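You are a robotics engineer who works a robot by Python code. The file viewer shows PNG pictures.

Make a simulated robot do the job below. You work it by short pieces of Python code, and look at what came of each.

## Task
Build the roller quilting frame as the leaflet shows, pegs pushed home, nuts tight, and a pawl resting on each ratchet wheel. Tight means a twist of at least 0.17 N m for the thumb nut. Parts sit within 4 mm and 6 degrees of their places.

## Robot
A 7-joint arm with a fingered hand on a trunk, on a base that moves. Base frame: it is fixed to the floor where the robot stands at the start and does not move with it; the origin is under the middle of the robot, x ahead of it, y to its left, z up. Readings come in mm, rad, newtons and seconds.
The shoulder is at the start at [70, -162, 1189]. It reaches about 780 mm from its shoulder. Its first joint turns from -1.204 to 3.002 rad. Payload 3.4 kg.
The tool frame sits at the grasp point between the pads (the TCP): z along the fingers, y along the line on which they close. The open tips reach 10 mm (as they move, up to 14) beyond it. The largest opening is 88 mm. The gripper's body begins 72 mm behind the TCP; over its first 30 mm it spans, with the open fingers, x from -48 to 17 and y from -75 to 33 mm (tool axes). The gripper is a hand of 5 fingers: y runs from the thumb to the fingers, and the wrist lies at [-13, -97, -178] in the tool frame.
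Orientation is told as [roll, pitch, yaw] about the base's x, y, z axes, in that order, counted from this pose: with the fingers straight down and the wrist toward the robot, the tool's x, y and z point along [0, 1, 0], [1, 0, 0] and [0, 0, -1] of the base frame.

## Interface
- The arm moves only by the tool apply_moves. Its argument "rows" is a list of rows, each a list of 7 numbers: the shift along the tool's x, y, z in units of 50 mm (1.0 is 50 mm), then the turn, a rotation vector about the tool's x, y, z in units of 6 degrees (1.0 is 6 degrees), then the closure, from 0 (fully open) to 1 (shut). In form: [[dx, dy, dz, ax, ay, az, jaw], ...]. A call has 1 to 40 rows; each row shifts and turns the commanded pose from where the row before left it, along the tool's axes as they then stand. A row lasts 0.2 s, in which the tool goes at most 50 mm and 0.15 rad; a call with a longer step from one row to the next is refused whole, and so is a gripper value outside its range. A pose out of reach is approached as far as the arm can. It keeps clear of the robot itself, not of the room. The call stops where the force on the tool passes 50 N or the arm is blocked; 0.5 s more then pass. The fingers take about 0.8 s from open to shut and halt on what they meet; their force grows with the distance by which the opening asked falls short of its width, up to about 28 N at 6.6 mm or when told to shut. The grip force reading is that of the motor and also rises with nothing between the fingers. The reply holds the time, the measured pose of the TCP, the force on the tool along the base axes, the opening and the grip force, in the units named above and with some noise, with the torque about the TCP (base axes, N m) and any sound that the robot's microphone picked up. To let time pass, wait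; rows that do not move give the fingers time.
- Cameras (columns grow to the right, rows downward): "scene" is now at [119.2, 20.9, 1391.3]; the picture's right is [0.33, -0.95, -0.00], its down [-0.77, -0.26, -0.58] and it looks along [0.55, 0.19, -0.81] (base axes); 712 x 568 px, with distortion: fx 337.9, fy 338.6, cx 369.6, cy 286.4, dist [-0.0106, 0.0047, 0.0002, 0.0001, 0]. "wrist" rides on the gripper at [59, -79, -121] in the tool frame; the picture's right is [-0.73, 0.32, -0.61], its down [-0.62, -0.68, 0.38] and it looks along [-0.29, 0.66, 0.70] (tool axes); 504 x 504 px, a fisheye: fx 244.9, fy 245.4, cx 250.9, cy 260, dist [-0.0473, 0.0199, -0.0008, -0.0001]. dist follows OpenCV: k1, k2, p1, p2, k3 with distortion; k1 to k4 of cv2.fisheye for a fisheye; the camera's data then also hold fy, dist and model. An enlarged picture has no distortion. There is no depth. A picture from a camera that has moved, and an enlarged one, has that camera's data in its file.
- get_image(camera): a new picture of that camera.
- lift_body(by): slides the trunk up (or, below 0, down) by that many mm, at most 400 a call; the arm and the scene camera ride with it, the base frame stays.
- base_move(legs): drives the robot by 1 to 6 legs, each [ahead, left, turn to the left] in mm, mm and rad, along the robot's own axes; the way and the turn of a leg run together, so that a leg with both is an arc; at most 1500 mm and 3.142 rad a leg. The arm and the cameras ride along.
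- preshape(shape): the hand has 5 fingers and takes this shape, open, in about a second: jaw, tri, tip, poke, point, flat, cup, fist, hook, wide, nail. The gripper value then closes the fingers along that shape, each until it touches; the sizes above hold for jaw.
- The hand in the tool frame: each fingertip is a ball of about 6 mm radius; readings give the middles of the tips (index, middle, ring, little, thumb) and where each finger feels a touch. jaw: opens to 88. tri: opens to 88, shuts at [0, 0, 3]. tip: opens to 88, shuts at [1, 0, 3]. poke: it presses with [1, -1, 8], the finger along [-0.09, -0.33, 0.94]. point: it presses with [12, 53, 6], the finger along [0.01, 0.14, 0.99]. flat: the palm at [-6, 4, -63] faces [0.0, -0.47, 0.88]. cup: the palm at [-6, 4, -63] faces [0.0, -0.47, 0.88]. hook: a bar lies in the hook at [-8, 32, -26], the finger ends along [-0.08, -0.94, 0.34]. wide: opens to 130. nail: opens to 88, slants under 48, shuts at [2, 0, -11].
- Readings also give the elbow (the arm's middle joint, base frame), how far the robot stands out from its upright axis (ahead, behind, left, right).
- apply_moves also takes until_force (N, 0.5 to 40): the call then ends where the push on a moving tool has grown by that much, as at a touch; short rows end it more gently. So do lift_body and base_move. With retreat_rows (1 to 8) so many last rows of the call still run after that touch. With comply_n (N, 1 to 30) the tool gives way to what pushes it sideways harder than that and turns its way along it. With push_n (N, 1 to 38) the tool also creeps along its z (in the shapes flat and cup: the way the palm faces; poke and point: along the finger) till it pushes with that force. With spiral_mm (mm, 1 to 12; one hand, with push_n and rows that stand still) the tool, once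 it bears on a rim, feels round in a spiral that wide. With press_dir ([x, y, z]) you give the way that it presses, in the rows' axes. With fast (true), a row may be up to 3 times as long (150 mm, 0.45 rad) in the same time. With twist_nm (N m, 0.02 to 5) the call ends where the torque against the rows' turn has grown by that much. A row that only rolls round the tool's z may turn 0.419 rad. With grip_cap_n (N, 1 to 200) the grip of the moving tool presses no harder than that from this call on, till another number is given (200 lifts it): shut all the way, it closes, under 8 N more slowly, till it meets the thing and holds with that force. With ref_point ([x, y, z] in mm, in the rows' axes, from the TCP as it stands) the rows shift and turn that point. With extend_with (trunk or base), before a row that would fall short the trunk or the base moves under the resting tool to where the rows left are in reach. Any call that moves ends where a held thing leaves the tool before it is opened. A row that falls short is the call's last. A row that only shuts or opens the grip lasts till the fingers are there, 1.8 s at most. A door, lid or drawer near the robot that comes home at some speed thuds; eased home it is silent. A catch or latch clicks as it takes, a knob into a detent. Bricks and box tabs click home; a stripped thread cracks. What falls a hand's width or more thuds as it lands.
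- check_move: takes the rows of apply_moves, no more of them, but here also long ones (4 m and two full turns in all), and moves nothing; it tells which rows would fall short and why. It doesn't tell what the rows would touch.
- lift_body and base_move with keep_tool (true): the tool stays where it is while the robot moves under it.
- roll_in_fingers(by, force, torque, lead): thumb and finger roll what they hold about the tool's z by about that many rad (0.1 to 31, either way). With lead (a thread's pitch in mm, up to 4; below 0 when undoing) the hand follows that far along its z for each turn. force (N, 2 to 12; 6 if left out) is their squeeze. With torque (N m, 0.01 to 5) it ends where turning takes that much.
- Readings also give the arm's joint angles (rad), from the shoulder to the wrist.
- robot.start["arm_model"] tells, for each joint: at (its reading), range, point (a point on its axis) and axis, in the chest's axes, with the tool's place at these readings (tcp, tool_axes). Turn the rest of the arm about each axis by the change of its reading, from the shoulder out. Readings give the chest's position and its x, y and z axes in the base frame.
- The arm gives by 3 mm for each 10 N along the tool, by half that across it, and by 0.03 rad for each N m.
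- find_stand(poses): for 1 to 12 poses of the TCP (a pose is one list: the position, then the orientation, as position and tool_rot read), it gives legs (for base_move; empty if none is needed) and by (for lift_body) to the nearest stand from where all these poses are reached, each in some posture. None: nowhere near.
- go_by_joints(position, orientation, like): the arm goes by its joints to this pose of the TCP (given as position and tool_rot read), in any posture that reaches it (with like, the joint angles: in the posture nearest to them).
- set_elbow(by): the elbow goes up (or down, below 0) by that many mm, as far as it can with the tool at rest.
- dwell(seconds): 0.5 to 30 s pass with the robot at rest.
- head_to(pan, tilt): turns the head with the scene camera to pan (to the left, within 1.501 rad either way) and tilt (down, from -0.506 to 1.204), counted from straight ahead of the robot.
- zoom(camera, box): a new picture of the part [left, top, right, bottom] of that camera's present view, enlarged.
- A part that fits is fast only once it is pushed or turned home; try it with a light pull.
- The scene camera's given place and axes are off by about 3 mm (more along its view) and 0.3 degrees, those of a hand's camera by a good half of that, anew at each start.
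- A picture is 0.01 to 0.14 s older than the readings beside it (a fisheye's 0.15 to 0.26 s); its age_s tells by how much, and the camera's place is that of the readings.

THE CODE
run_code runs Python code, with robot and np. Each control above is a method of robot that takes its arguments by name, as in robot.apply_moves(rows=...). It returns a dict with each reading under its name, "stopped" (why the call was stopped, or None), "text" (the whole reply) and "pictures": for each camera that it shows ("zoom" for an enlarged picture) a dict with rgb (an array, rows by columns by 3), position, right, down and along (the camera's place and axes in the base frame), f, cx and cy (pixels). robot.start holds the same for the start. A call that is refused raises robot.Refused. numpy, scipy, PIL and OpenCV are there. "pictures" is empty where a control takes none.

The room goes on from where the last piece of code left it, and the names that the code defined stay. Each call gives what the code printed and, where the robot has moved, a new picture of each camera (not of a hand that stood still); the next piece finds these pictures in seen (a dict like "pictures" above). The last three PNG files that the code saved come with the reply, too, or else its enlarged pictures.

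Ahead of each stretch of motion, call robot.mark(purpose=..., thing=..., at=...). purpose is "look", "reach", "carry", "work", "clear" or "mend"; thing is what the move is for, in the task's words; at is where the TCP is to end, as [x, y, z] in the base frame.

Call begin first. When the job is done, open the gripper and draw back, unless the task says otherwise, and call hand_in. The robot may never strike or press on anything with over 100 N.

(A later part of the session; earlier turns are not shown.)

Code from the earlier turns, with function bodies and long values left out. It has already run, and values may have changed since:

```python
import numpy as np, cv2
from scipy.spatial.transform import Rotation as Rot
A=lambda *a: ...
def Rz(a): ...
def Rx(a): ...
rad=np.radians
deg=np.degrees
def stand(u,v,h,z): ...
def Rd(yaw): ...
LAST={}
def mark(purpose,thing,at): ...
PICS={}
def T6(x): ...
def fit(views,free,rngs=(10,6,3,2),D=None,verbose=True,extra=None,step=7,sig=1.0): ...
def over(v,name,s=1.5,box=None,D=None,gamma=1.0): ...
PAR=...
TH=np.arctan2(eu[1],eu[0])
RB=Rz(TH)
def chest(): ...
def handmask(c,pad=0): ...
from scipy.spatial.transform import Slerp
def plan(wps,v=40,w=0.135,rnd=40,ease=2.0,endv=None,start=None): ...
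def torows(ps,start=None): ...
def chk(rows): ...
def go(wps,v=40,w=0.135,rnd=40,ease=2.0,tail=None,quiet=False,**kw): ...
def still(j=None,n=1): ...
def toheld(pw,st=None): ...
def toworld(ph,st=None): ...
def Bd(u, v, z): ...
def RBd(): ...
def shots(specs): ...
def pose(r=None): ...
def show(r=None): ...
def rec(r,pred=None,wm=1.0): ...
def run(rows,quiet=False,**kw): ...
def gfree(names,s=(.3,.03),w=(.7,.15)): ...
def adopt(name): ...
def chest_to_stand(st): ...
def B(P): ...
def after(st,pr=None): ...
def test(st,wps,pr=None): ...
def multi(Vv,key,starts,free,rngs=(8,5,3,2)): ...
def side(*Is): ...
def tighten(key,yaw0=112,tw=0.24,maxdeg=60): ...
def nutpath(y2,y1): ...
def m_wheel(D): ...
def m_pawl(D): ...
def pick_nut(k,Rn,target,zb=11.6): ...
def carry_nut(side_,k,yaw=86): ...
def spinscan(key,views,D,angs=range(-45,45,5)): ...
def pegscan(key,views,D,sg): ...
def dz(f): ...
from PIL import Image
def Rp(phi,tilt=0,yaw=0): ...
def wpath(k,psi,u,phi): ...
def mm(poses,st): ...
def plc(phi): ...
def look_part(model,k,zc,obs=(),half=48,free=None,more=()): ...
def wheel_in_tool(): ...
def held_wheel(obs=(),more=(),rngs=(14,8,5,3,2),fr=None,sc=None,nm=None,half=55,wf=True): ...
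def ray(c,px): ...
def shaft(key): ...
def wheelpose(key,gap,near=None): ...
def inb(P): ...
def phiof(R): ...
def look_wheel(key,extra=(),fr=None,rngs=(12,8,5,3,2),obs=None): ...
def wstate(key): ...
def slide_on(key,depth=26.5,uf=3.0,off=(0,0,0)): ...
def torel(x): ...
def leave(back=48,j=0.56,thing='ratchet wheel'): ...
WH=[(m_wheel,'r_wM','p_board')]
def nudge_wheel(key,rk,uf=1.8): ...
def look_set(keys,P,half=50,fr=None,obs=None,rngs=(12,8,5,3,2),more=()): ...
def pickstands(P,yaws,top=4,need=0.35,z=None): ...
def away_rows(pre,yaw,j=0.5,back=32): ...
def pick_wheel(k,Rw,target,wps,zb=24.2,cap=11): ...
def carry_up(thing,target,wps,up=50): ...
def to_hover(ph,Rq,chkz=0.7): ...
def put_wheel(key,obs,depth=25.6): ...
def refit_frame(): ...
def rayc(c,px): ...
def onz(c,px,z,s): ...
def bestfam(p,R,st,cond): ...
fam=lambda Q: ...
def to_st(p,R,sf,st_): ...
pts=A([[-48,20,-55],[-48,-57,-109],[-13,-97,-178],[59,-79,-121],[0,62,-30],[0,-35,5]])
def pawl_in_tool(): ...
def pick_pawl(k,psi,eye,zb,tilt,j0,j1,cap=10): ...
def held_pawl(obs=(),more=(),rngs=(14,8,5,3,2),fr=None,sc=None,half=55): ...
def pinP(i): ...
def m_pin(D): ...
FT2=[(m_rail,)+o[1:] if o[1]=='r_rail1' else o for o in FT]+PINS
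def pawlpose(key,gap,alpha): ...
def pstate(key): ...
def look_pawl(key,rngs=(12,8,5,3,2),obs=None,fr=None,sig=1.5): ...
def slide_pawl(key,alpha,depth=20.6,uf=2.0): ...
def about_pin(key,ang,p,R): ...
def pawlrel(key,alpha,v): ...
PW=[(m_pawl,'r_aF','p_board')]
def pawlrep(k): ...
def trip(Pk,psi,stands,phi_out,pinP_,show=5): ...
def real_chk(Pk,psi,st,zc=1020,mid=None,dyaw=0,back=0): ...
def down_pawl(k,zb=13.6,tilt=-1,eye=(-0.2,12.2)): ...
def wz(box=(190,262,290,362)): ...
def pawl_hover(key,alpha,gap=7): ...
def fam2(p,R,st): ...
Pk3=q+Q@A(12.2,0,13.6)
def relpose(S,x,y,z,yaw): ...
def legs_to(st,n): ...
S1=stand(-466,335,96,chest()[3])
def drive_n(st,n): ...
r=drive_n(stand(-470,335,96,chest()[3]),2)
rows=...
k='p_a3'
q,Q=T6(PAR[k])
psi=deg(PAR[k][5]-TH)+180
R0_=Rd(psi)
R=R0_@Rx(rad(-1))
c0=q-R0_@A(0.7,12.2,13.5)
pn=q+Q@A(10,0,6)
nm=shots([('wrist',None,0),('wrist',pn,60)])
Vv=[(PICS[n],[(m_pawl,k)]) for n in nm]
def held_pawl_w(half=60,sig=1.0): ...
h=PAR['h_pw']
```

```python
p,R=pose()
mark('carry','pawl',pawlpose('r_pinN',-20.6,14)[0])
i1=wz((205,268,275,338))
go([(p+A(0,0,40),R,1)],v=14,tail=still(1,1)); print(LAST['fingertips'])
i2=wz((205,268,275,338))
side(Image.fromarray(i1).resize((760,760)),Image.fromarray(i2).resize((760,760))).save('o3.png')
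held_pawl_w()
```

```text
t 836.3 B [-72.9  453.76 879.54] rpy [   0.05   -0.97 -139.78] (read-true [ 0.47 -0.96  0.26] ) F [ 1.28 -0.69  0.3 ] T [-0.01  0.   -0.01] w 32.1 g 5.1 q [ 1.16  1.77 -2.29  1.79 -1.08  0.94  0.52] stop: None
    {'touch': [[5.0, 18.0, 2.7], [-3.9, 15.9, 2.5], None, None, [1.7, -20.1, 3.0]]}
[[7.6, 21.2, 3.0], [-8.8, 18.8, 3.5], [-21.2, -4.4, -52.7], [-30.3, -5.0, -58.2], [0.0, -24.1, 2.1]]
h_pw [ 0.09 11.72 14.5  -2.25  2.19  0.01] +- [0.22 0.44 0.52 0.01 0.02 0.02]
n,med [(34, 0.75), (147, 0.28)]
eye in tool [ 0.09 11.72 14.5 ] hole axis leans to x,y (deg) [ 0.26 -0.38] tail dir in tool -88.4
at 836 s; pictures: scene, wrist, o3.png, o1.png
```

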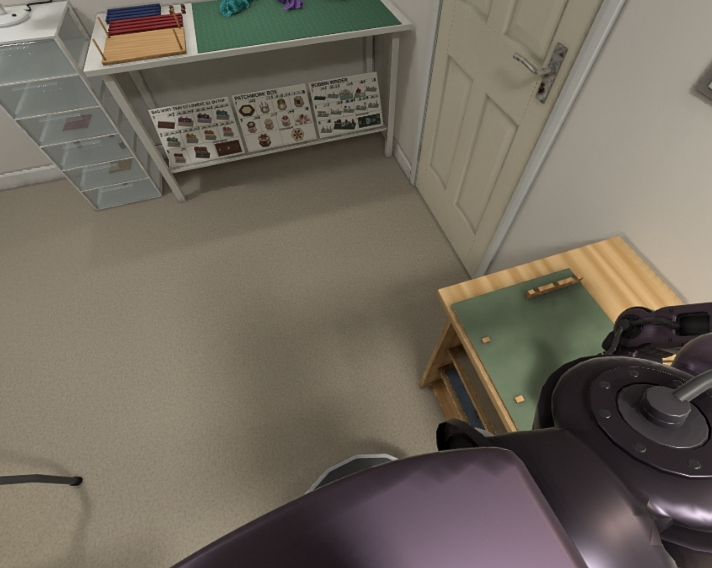

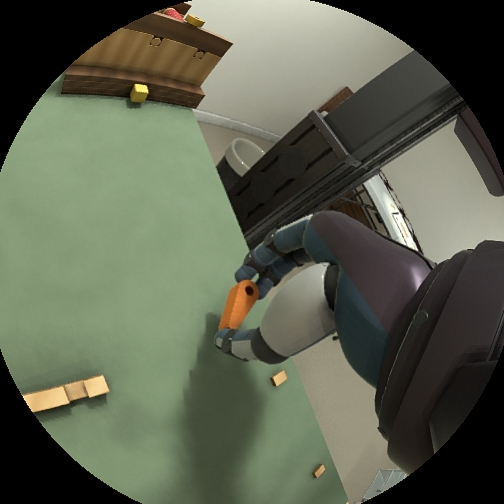

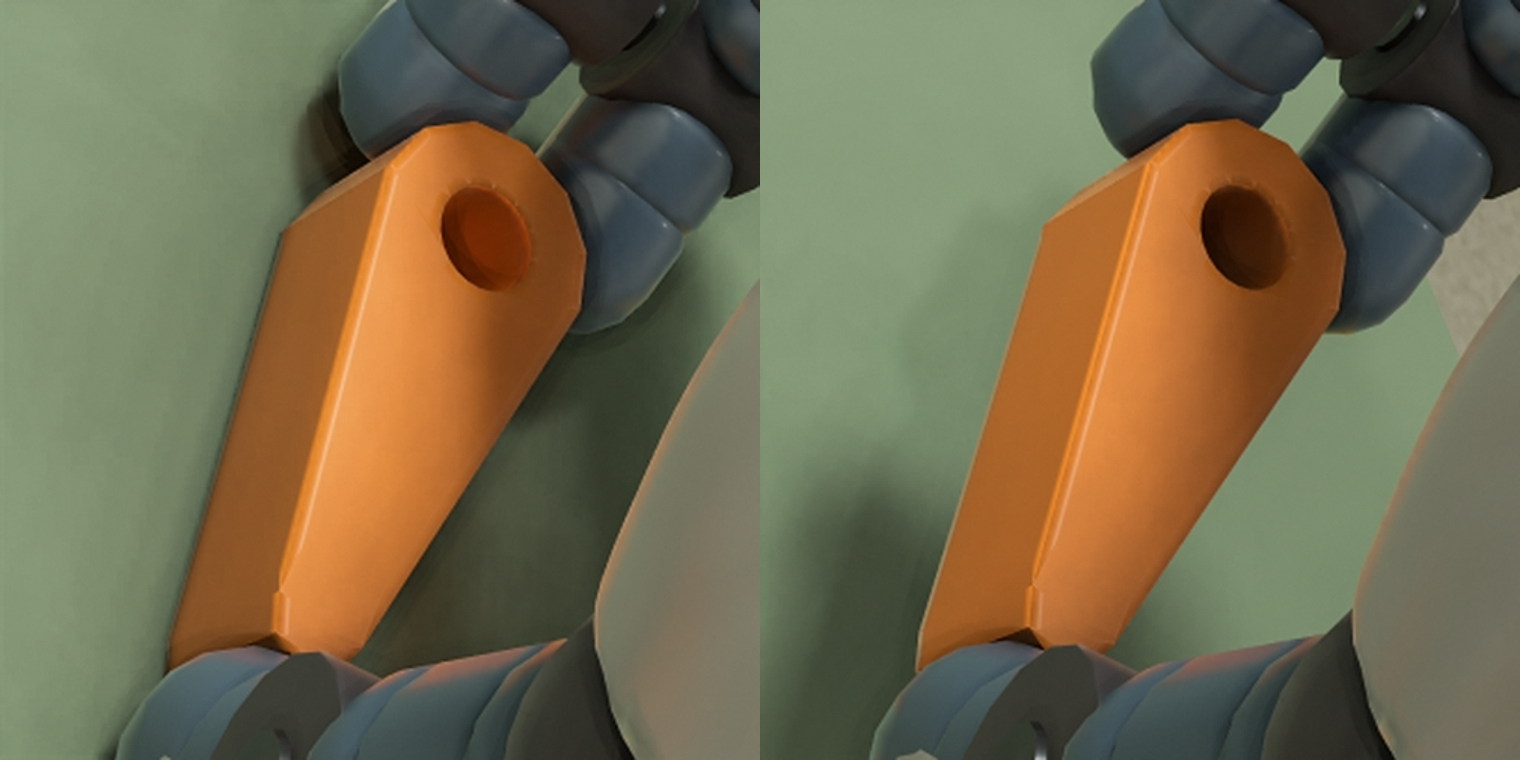

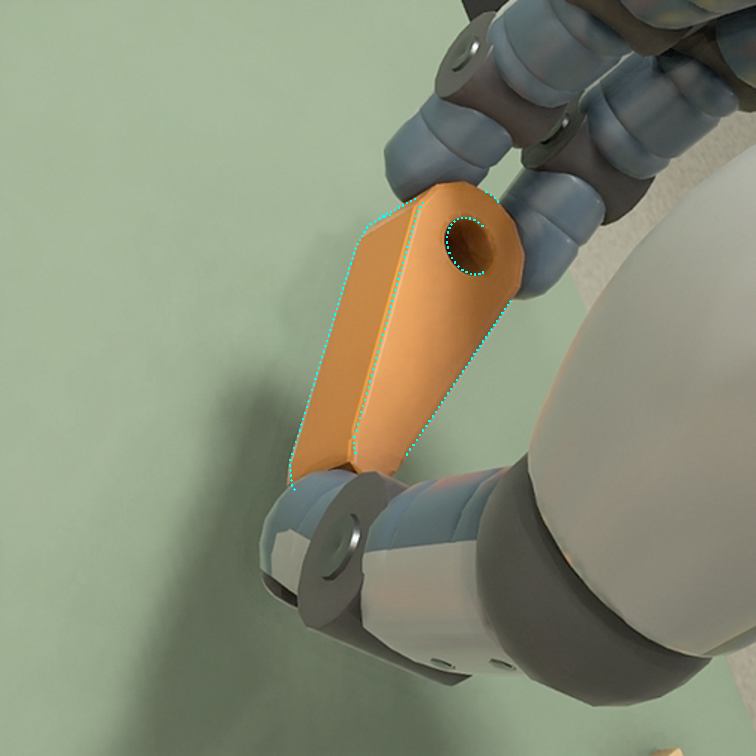

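```python
pre=relpose(chest(),225,-360,1020,95); print(B(pre[0]))
p,R=pose()
rows=torows(plan([(pre[0],pre[1],1)],45,0.14,30,2.5))
t=chk(rows); print(len(rows),t[:50])
if t.startswith('every row'):
    run(rows); print(LAST['fingertips'])
    i3=wz((205,268,275,338))
    side(Image.fromarray(i2).resize((760,760)),Image.fromarray(i3).resize((760,760))).save('o3.png')
    held_pawl_w()
    S2=stand(-472,-80,18,chest()[3])
    ph,Rq=pawlpose('r_pinN',8,14); pe=pawlpose('r_pinN',-21,14)[0]
    Rm=Slerp([0,1],Rot.from_matrix([after(S2)[1],Rq]))([0.68]).as_matrix()[0]
    print(B(after(S2)[0]),legs_to(S2,2)[1],test(S2,[(Bd(-52,-215,135),Rm),(ph,Rq),(pe,Rq)])[:100])
```

```text
[-133.79  602.15 1020.  ]
8 every row is in reach
fingertips at the last pose,
t 838.3 B [-132.98  602.06 1020.96] rpy [  -0.19    0.04 -168.67] (read-true [ 0.5  -0.12 -0.16] ) F [ 0.89  0.32 -0.4 ] T [-0.    0.04  0.02] w 32.1 g 5.0 q [ 1.24  1.88 -1.68  2.02 -0.97  1.19  1.36] stop: None
    {'touch': [[5.6, 18.5, 2.8], [-5.7, 15.7, 2.6], None, None, [2.7, -20.9, 1.7]]}
[[7.6, 21.2, 3.0], [-8.8, 18.8, 3.5], [-20.6, -4.1, -53.9], [-30.3, -5.0, -58.2], [1.1, -23.3, 1.9]]
h_pw [-0.08 11.56 14.22 -2.27  2.17 -0.02] +- [0.21 0.44 0.5  0.01 0.02 0.02]
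n,med [(34, 0.49), (146, 0.13)]
eye in tool [-0.08 11.56 14.22] hole axis leans to x,y (deg) [-0.5   0.47] tail dir in tool -87.6
[-146.99 -354.06 1020.96] [[-450.0, 234.0], [-453.0, 24.0]] every row is in reach
fingertips at the last pose, as now bent (base frame): [[121.0, 721.0, 936.0],
at 838 s; pictures: scene, wrist, o3.png, o1.png
```

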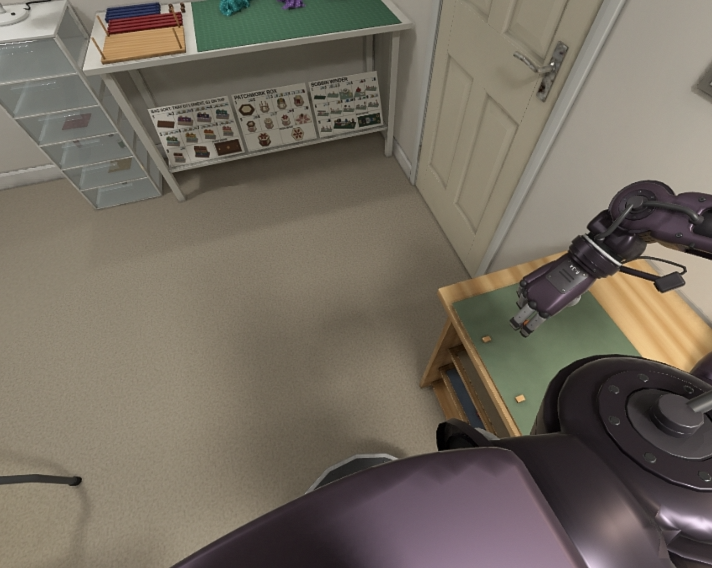

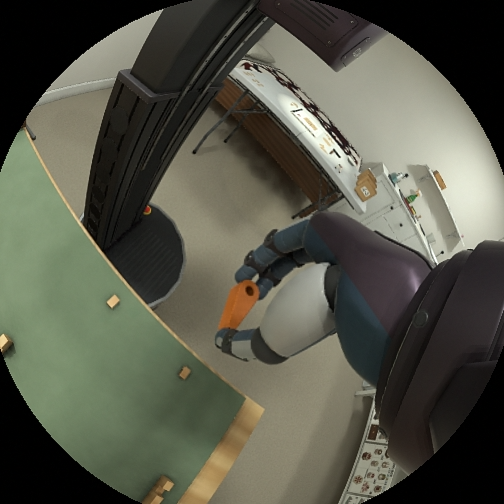

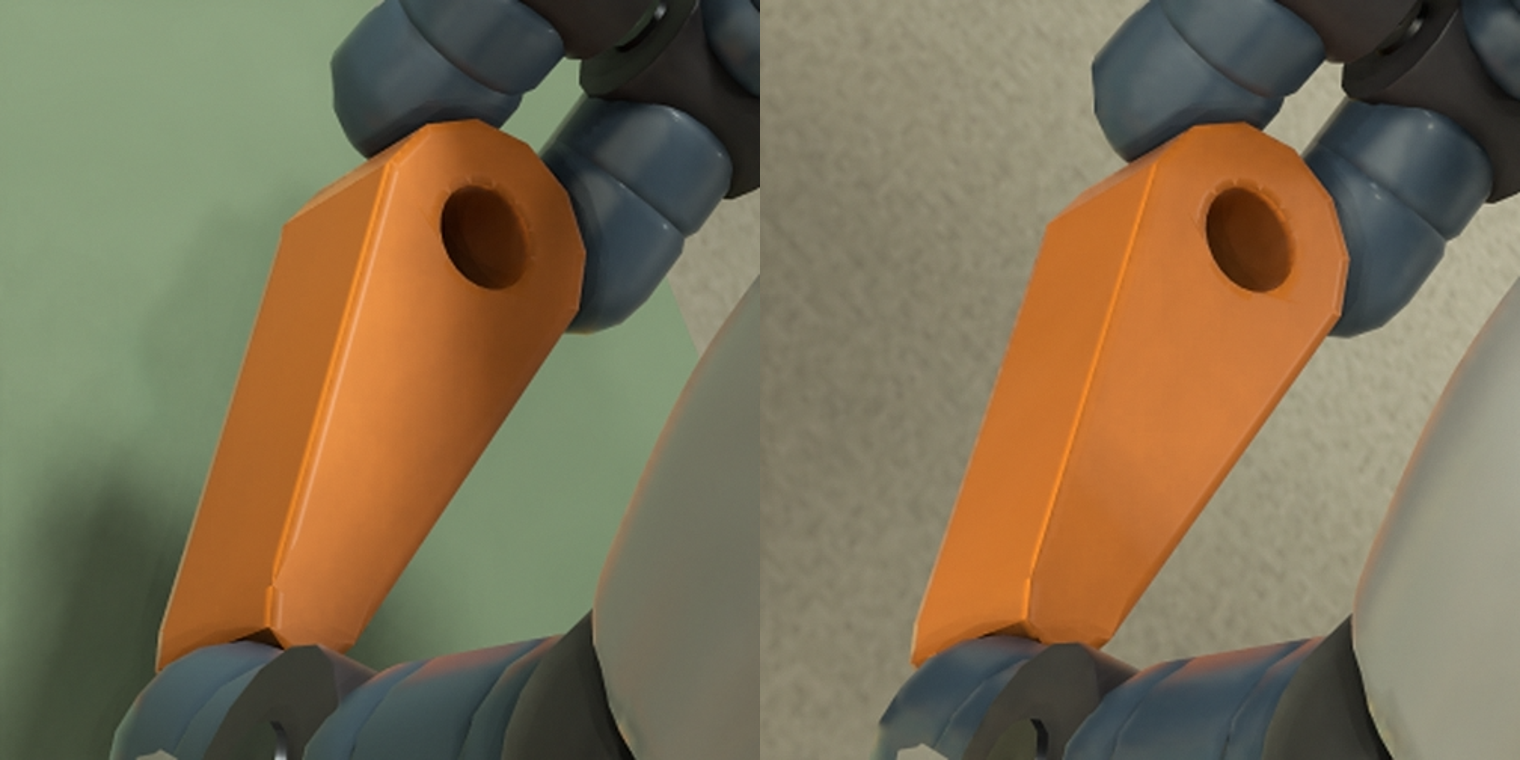

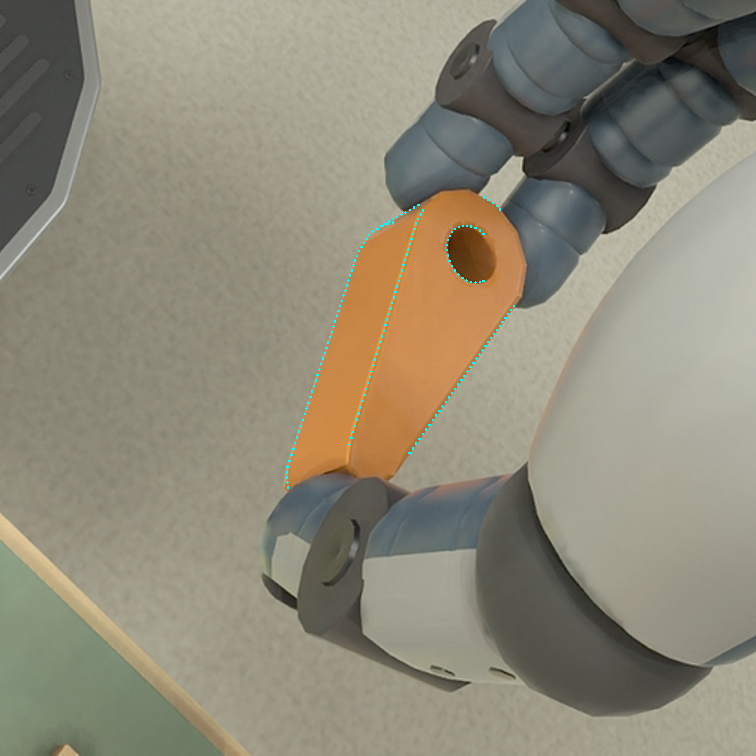

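```python
run(still(1,1),grip_cap_n=3.5)
i4=wz((205,268,275,338)); t4=LAST['time']; held_pawl_w(sig=0.4)
rec(robot.dwell(seconds=1.2)); show(); print(LAST['fingertips'])
i5=wz((205,268,275,338)); held_pawl_w(sig=0.4)
a=Image.fromarray(i4).resize((840,840)); b_=Image.fromarray(i5).resize((840,840))
side(a,b_).save('o3.png')
fl=cv2.calcOpticalFlowFarneback(cv2.cvtColor(np.array(a),cv2.COLOR_RGB2GRAY),cv2.cvtColor(np.array(b_),cv2.COLOR_RGB2GRAY),None,0.5,3,41,5,7,1.5,0)
for nm_,(x,y) in dict(eye=(540,265),tip=(300,670),tiplow=(175,715),thumb=(310,790),index=(375,100),middle=(740,260)).items(): print(nm_,fl[y-8:y+8,x-8:x+8].reshape(-1,2).mean(0)*0.051)
```

```text
t 838.9 B [-132.95  602.08 1020.97] rpy [  -0.2     0.04 -168.66] (read-true [ 0.39 -0.01 -0.47] ) F [ 0.29  0.26 -0.29] T [-0.03 -0.03 -0.03] w 32.2 g 3.1 q [ 1.24  1.88 -1.68  2.02 -0.97  1.19  1.36] stop: None
    {'touch': [[5.2, 17.7, 3.1], [-4.2, 15.9, 4.1], None, None, [1.9, -20.0, 2.4]]}
h_pw [ 0.22 11.45 14.29 -2.27  2.21  0.01] +- [0.14 0.26 0.29 0.01 0.02 0.02]
n,med [(32, 0.6), (147, 0.11)]
eye in tool [ 0.22 11.45 14.29] hole axis leans to x,y (deg) [1.41 0.82] tail dir in tool -88.7
t 840.1 B [-132.6   602.11 1020.97] rpy [  -0.36    0.04 -168.61] (read-true [ 0.14 -0.06 -0.57] ) F [ 0.17 -0.16  0.07] T [ 0.02 -0.   -0.02] w 31.0 g 3.2 q [ 1.24  1.88 -1.68  2.02 -0.97  1.19  1.36] stop: None
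    {'touch': [[5.1, 17.6, 2.8], [-3.9, 15.6, 3.3], None, None, [1.8, -20.1, 3.0]]}
[[6.7, 20.7, 2.8], [-6.7, 19.2, 4.0], [-20.7, -5.6, -52.2], [-29.9, -5.8, -56.2], [0.1, -24.6, 3.1]]
h_pw [ 0.11 11.18 14.44 -2.25  2.22 -0.02] +- [0.14 0.27 0.29 0.01 0.02 0.02]
n,med [(32, 0.58), (146, 0.11)]
eye in tool [ 0.11 11.18 14.44] hole axis leans to x,y (deg) [0.16 1.04] tail dir in tool -89.3
eye [-0.  0.]
tip [-0.16  0.27]
tiplow [0.07 0.27]
thumb [0.03 0.05]
index [-0.04  0.05]
middle [-0.    0.06]
at 840 s; pictures: scene, wrist, o1.png, o3.png
```

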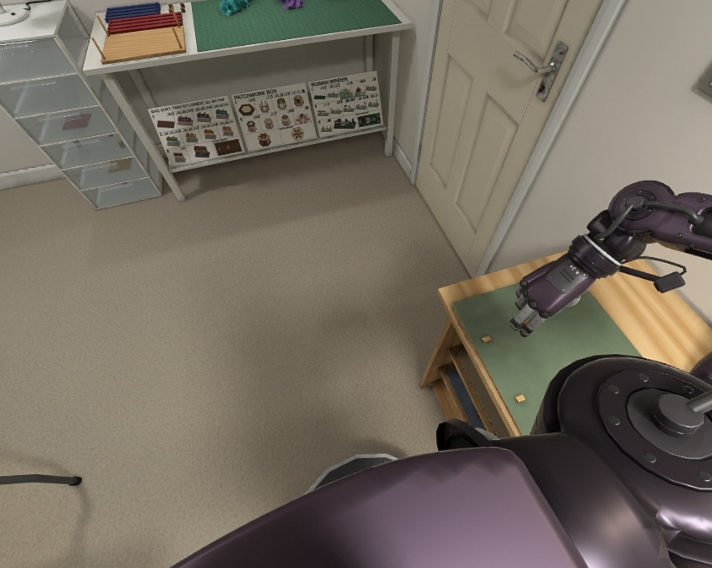

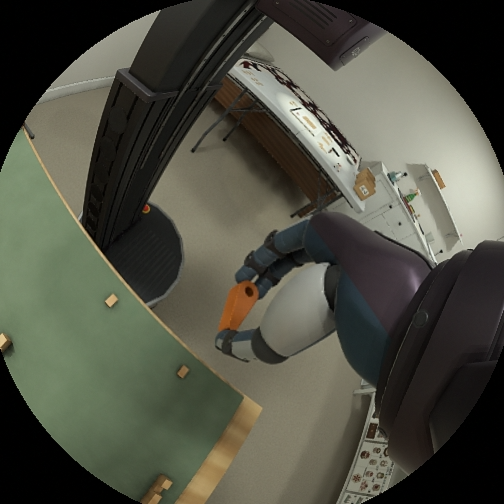

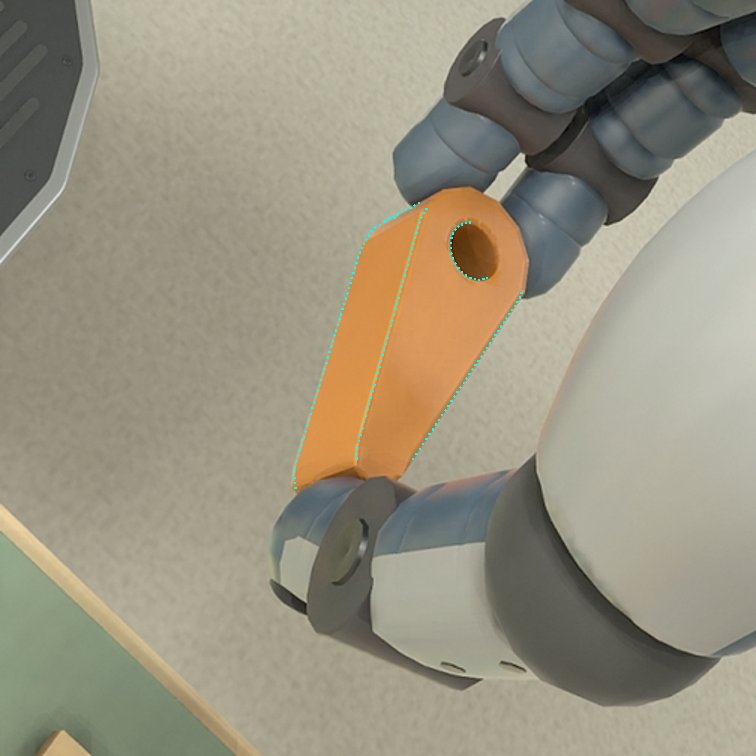

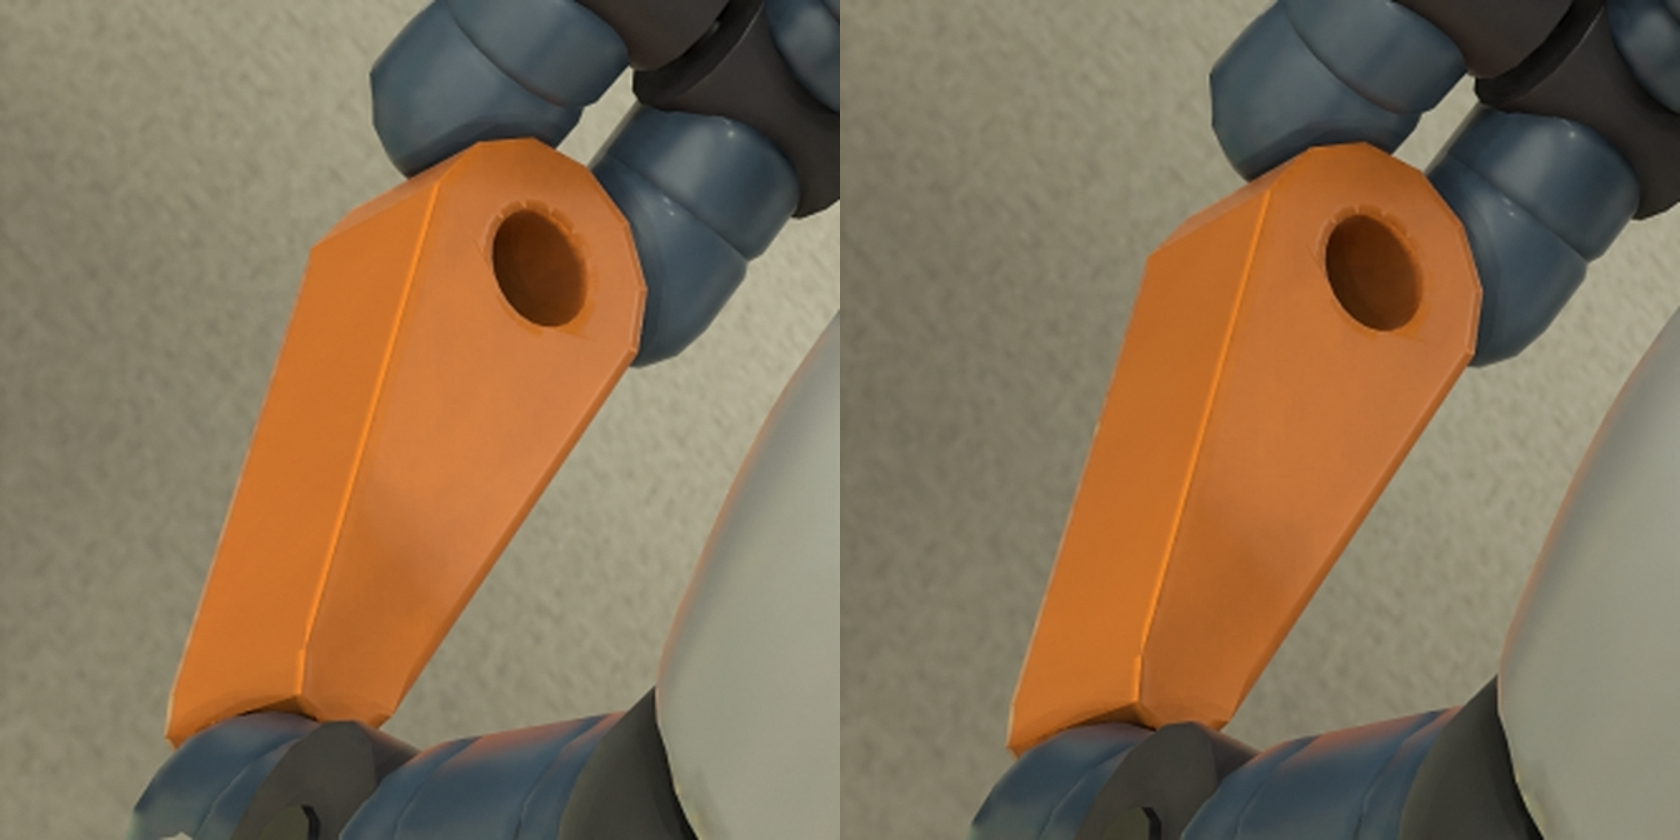

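```python
run(still(1,1),grip_cap_n=4.3,quiet=True)
S2=stand(-472,-80,18,chest()[3])
legs,tr=legs_to(S2,2)
r=rec(robot.base_move(legs=legs[:1])); show(); print(LAST['fingertips'])
i6=wz((205,268,275,338)); held_pawl_w(sig=0.5)
side(Image.fromarray(i5).resize((760,760)),Image.fromarray(i6).resize((760,760))).save('o3.png')
```

```text
t 843.0 B [ -45.37  121.01 1021.11] rpy [ -0.1   -0.09 152.45] (read-true [ 0.27 -0.06 -0.21] ) F [ 0.57  0.29 -0.2 ] T [-0.03  0.03  0.02] w 31.9 g 3.3 q [ 1.24  1.88 -1.68  2.02 -0.97  1.2   1.36] stop: None
    {'touch': [[5.4, 17.8, 3.0], [-4.6, 15.9, 4.3], None, None, [2.4, -20.1, 2.1]]}
[[6.7, 21.7, 3.6], [-6.7, 19.2, 4.0], [-20.7, -5.6, -52.2], [-29.9, -5.8, -56.2], [1.8, -25.3, 3.0]]
h_pw [ 0.32 10.94 14.42 -2.26  2.21 -0.03] +- [0.16 0.31 0.38 0.01 0.02 0.02]
n,med [(34, 0.68), (141, 0.18)]
eye in tool [ 0.32 10.94 14.42] hole axis leans to x,y (deg) [-0.14  1.5 ] tail dir in tool -88.8
at 843 s; pictures: scene, wrist, o1.png, o3.png
```

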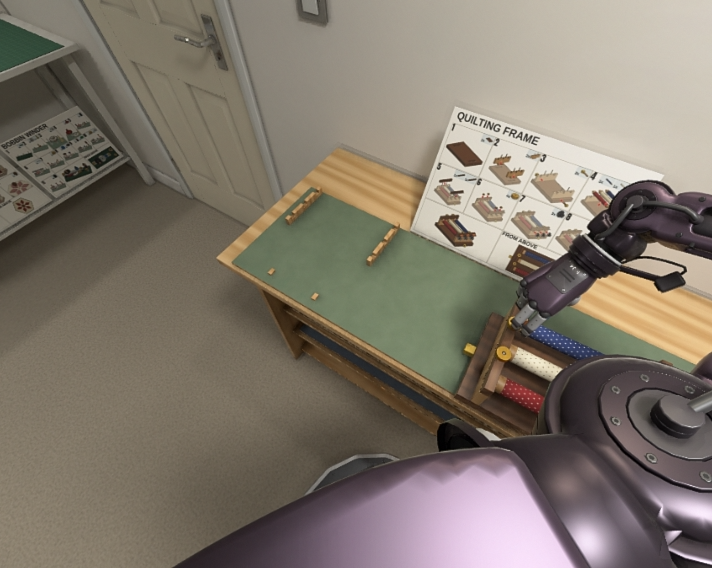

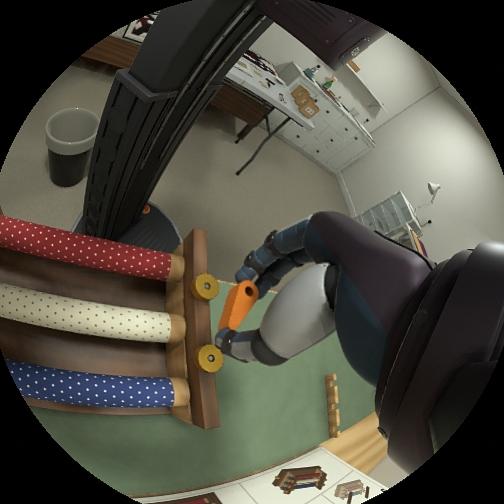

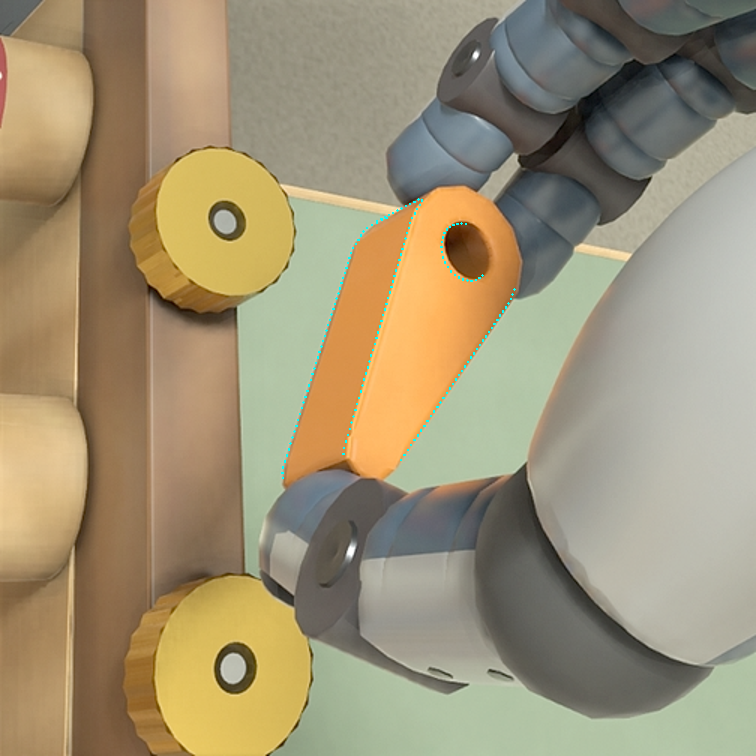

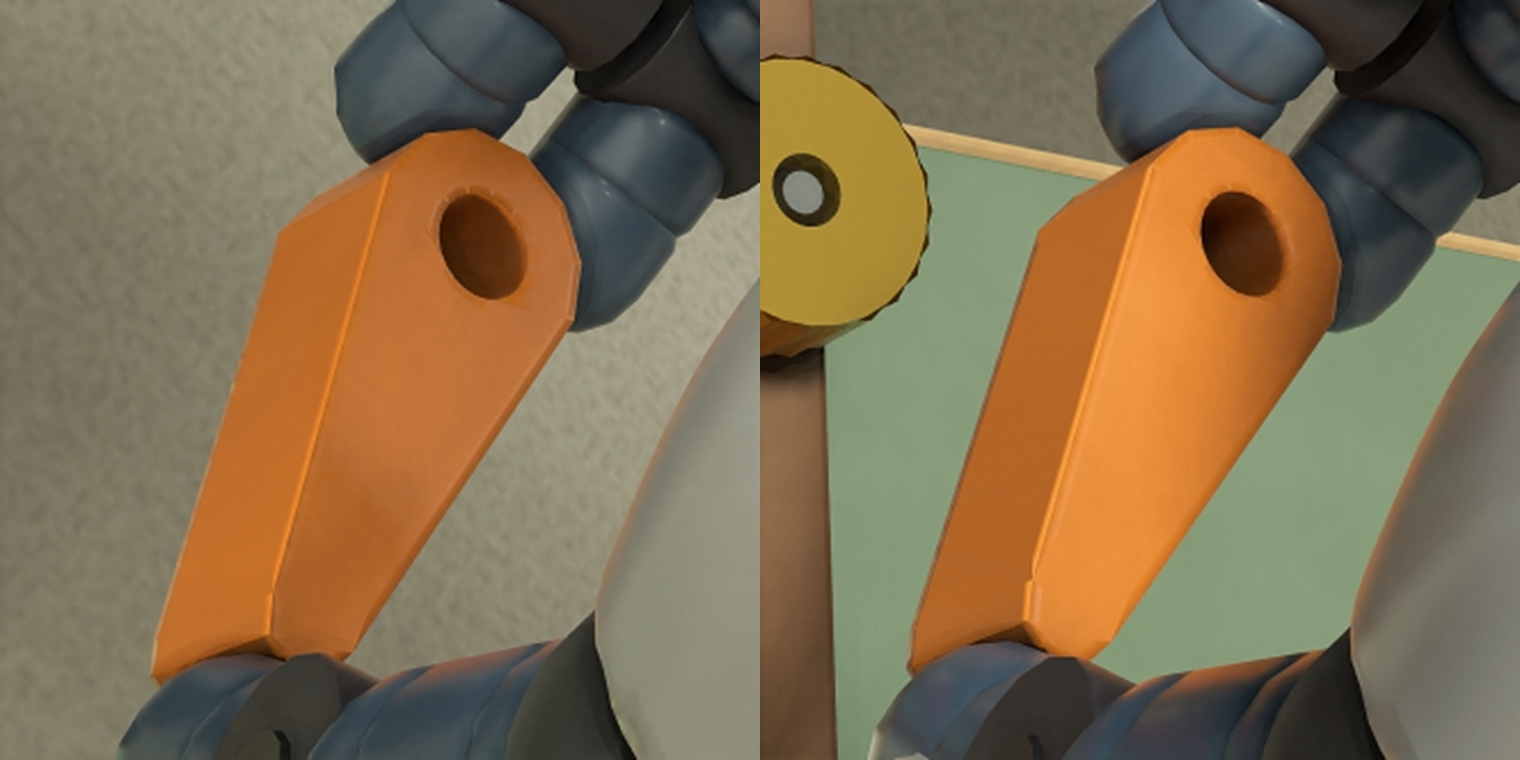

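```python
r=drive_n(stand(-472,-80,18,chest()[3]),1)
nm=shots([('scene',Bd(0,0,40),120),('scene',Bd(0,-150,45),58)])
for k in nm: handmask(PICS[k],2)
Vv=[(PICS[k],FT2+WH+PW) for k in nm]
f={'p_board':[5,5,0.3,0,0,rad(1)],**gfree(nm,w=(1,0.12))}
multi(Vv,'p_board',[(0,0,0,0,0,0),(4,0,0,0,0,0),(-4,0,0,0,0,0),(0,4,0,0,0,0),(0,-4,0,0,0,0)],f,rngs=(14,8,5,3,2))
print(B(PAR['p_board'][:3]),deg(PAR['p_board'][5]-TH)); over(Vv[1],'o3',s=1.2)
def pawl_hover(key,alpha,gap=8):
    ph,Rq=pawlpose(key,gap,alpha); b=inb(ph); print(b,phiof(Rq))
    p,R=pose()
    Rm=Slerp([0,1],Rot.from_matrix([R,Rq]))([0.72]).as_matrix()[0]
    wps=[(Bd(b[0]-5,-225,125),Rm,1),(ph-RBd()@A(0,18,0),Rq,1),(ph,Rq,1)]
    ps=plan(wps,36,0.145,[40,10],2.5)
    print([inb(q_).round(0).tolist() for q_,_,_ in ps])
    low=[round(min(inb(q_+R_@x)[2] for x in pts)) for q_,R_,_ in ps]; print(low)
    rows=torows(ps)+still(1,2)
    t=chk(rows+[[0,0,0.6,0,0,0,1]]); print(len(rows),t[:60])
    if t.startswith('every row') and min(low)>20:
        run(rows); print(LAST['fingertips'],LAST['elbow'])
        return look_pawl(key)
tc=LAST.get('touch')
if tc and tc[4] is not None and not r['stopped']:
    res=pawl_hover('r_pinN',15)
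```

```text
[[-454.0, 23.0]]
t 845.4 B [-149.5  -351.94 1022.06] rpy [ -0.13   0.02 112.83] (read-true [-0.4  -0.35 -0.16] ) F [-0.22 -0.06  0.7 ] T [-0.01 -0.03  0.02] w 31.9 g 3.2 q [ 1.24  1.88 -1.68  2.02 -0.97  1.2   1.36] stop: None
    {'touch': [[4.8, 18.0, 3.2], [-3.5, 16.0, 3.8], None, None, [2.0, -19.5, 1.5]]}
stand [-472.28  -77.21 1291.2 ] 17.8
(0, 0, 0, 0, 0, 0) 1117; (4, 0, 0, 0, 0, 0) 1121; (-4, 0, 0, 0, 0, 0) 1120; (0, 4, 0, 0, 0, 0) 1119; (0, -4, 0, 0, 0, 0) 1116; 
[-42.35   7.41 855.22] 2.912130833448929
[ -50.25 -177.38   77.52] -76.23841241543965
[[-124.0, -351.0, 166.0], [-120.0, -344.0, 164.0], [-115.0, -334.0, 161.0], [-109.0, -324.0, 157.0], [-104.0, -314.0, 154.0], [-98.0, -304.0, 151.0], [-93.0, -293.0, 147.0], [-87.0, -283.0, 144.0], [-81.0, -273.0, 141.0], [-76.0, -263.0, 137.0], [-70.0, -253.0, 134.0], [-66.0, -244.0, 130.0], [-62.0, -235.0, 125.0], [-58.0, -227.0, 120.0], [-55.0, -218.0, 112.0], [-53.0, -211.0, 103.0], [-52.0, -205.0, 93.0], [-51.0, -200.0, 84.0], [-50.0, -195.0, 80.0], [-50.0, -182.0, 78.0], [-50.0, -177.0, 78.0]]
[160, 156, 151, 146, 141, 137, 133, 129, 126, 124, 122, 119, 106, 93, 78, 63, 48, 35, 28, 26, 26]
23 every row is in reach
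fingertips at the last pose, as now be
t 850.0 B [ -82.76 -172.85  932.19] rpy [90.48 13.69  4.3 ] (read-true [-0.04  0.44  0.31] ) F [-0.04  0.52 -0.18] T [-0.01  0.01  0.  ] w 31.8 g 3.2 q [ 0.67  1.23 -1.96  1.69  1.14  0.98  1.55] stop: None
    {'touch': [[5.1, 17.8, 2.9], [-3.3, 16.1, 3.6], None, None, [1.5, -19.8, 2.6]]}
[[7.8, 21.1, 3.1], [-7.4, 18.4, 3.6], [-20.7, -5.6, -52.2], [-29.9, -5.8, -56.2], [1.0, -25.5, 2.9]] [494.5, -409.0, 1182.4]
h_pw [ 1.32 10.19 13.2  -2.34  2.12  0.04] +- [0.08 0.11 0.15 0.   0.01 0.01]
p_board [-42.57   7.68 855.23] rpy [0.   0.   2.94] +- [0.36 0.36 0.18] [0.   0.   0.04]
g_153w [ 1.11 -1.74 -1.88] [-0.19 -0.07 -0.23] +- [0.35 0.38 0.2 ] [0.03 0.04 0.05]
g_153s [-0.08  0.14  0.16] [0.   0.02 0.01] +- [0.28 0.28 0.25] [0.02 0.02 0.03]
n,med [(733, 0.61), (515, 0.36), (703, 0.56), (1097, 0.6), (1177, 0.4)]
eye in tool [ 1.32 10.19 13.2 ] hole axis leans to x,y (deg) [ 1.59 -0.25] tail dir in tool -84.4
eye - tip (u,v,z) [  1.12 -12.13  -1.34] axis leans u,z (deg) [-0.89  1.87] alpha 19.3
at 850 s; pictures: scene, wrist, o3.png, o1.png, o2.png
```

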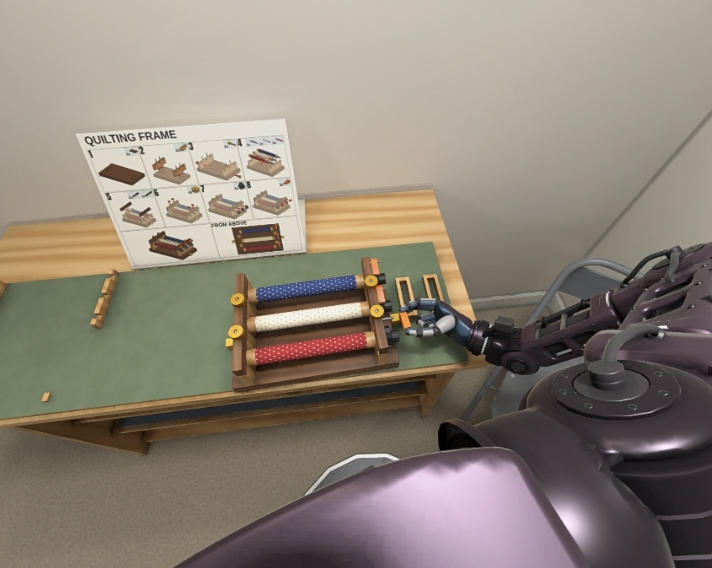

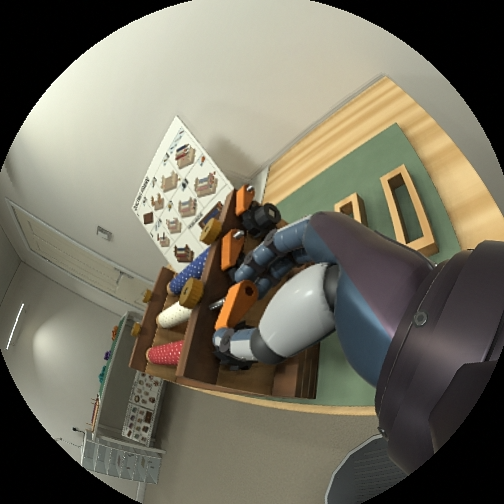

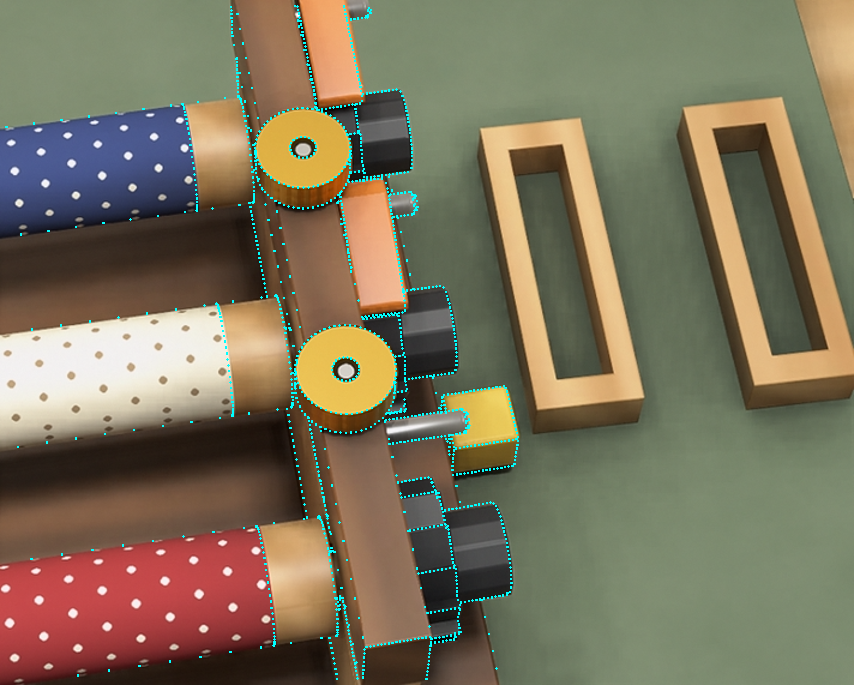

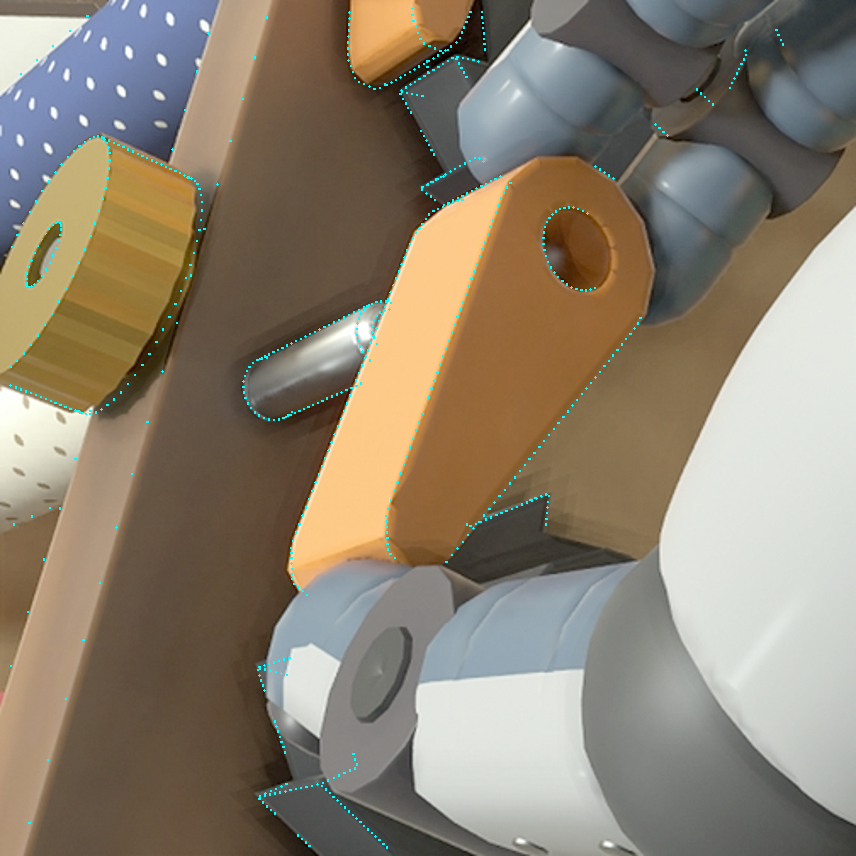

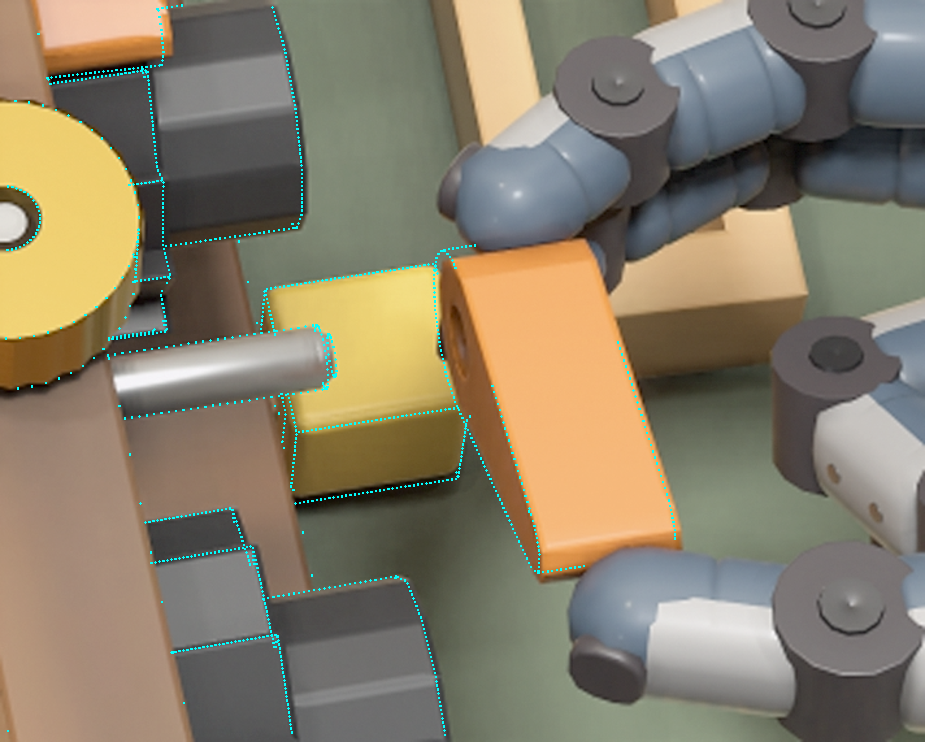

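```python
r=slide_pawl('r_pinN',19.5,depth=20.8,uf=2.6)
Vv,nm=look_pawl('r_pinN')
```

```text
eye - tip (u,v,z) [  1.12 -12.13  -1.34] axis leans u,z (deg) [-0.89  1.87] alpha 19.3
t 853.4 B [ -85.18 -141.59  932.4 ] rpy [88.35 13.89  2.75] (read-true [-0.45  0.59  1.3 ] ) F [ 2.04 -0.03 -0.7 ] T [-0.03 -0.   -0.03] w 31.3 g 2.9 q [ 0.66  1.21 -1.92  1.79  1.26  0.88  1.39] stop: None
    {'touch': [[5.5, 18.0, 2.5], [-3.8, 17.2, 2.0], None, None, [2.2, -19.0, 3.2]]}
[[7.8, 21.1, 3.1], [-7.4, 18.4, 3.6], [-20.7, -5.6, -52.2], [-29.9, -5.8, -56.2], [-0.3, -24.5, 2.9]]
h_pw [ 1.11 10.39 12.69 -2.34  2.14  0.06] +- [0.07 0.1  0.14 0.   0.   0.01]
p_board [-42.48   7.92 855.17] rpy [0.   0.   2.84] +- [0.37 0.35 0.18] [0.   0.   0.04]
g_154w [-0.17 -0.83  0.24] [-0.13  0.13 -0.02] +- [0.36 0.37 0.19] [0.03 0.04 0.05]
g_154s [0.01 0.05 0.1 ] [0.02 0.01 0.  ] +- [0.28 0.28 0.25] [0.02 0.02 0.03]
n,med [(758, 0.68), (447, 0.39), (504, 0.49), (911, 0.55), (1159, 0.39)]
eye in tool [ 1.11 10.39 12.69] hole axis leans to x,y (deg) [ 2.57 -0.17] tail dir in tool -85.1
eye - tip (u,v,z) [-0.25 19.42  0.3 ] axis leans u,z (deg) [0.17 0.84] alpha 19.0
at 855 s; pictures: scene, wrist, o1.png, o2.png
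```

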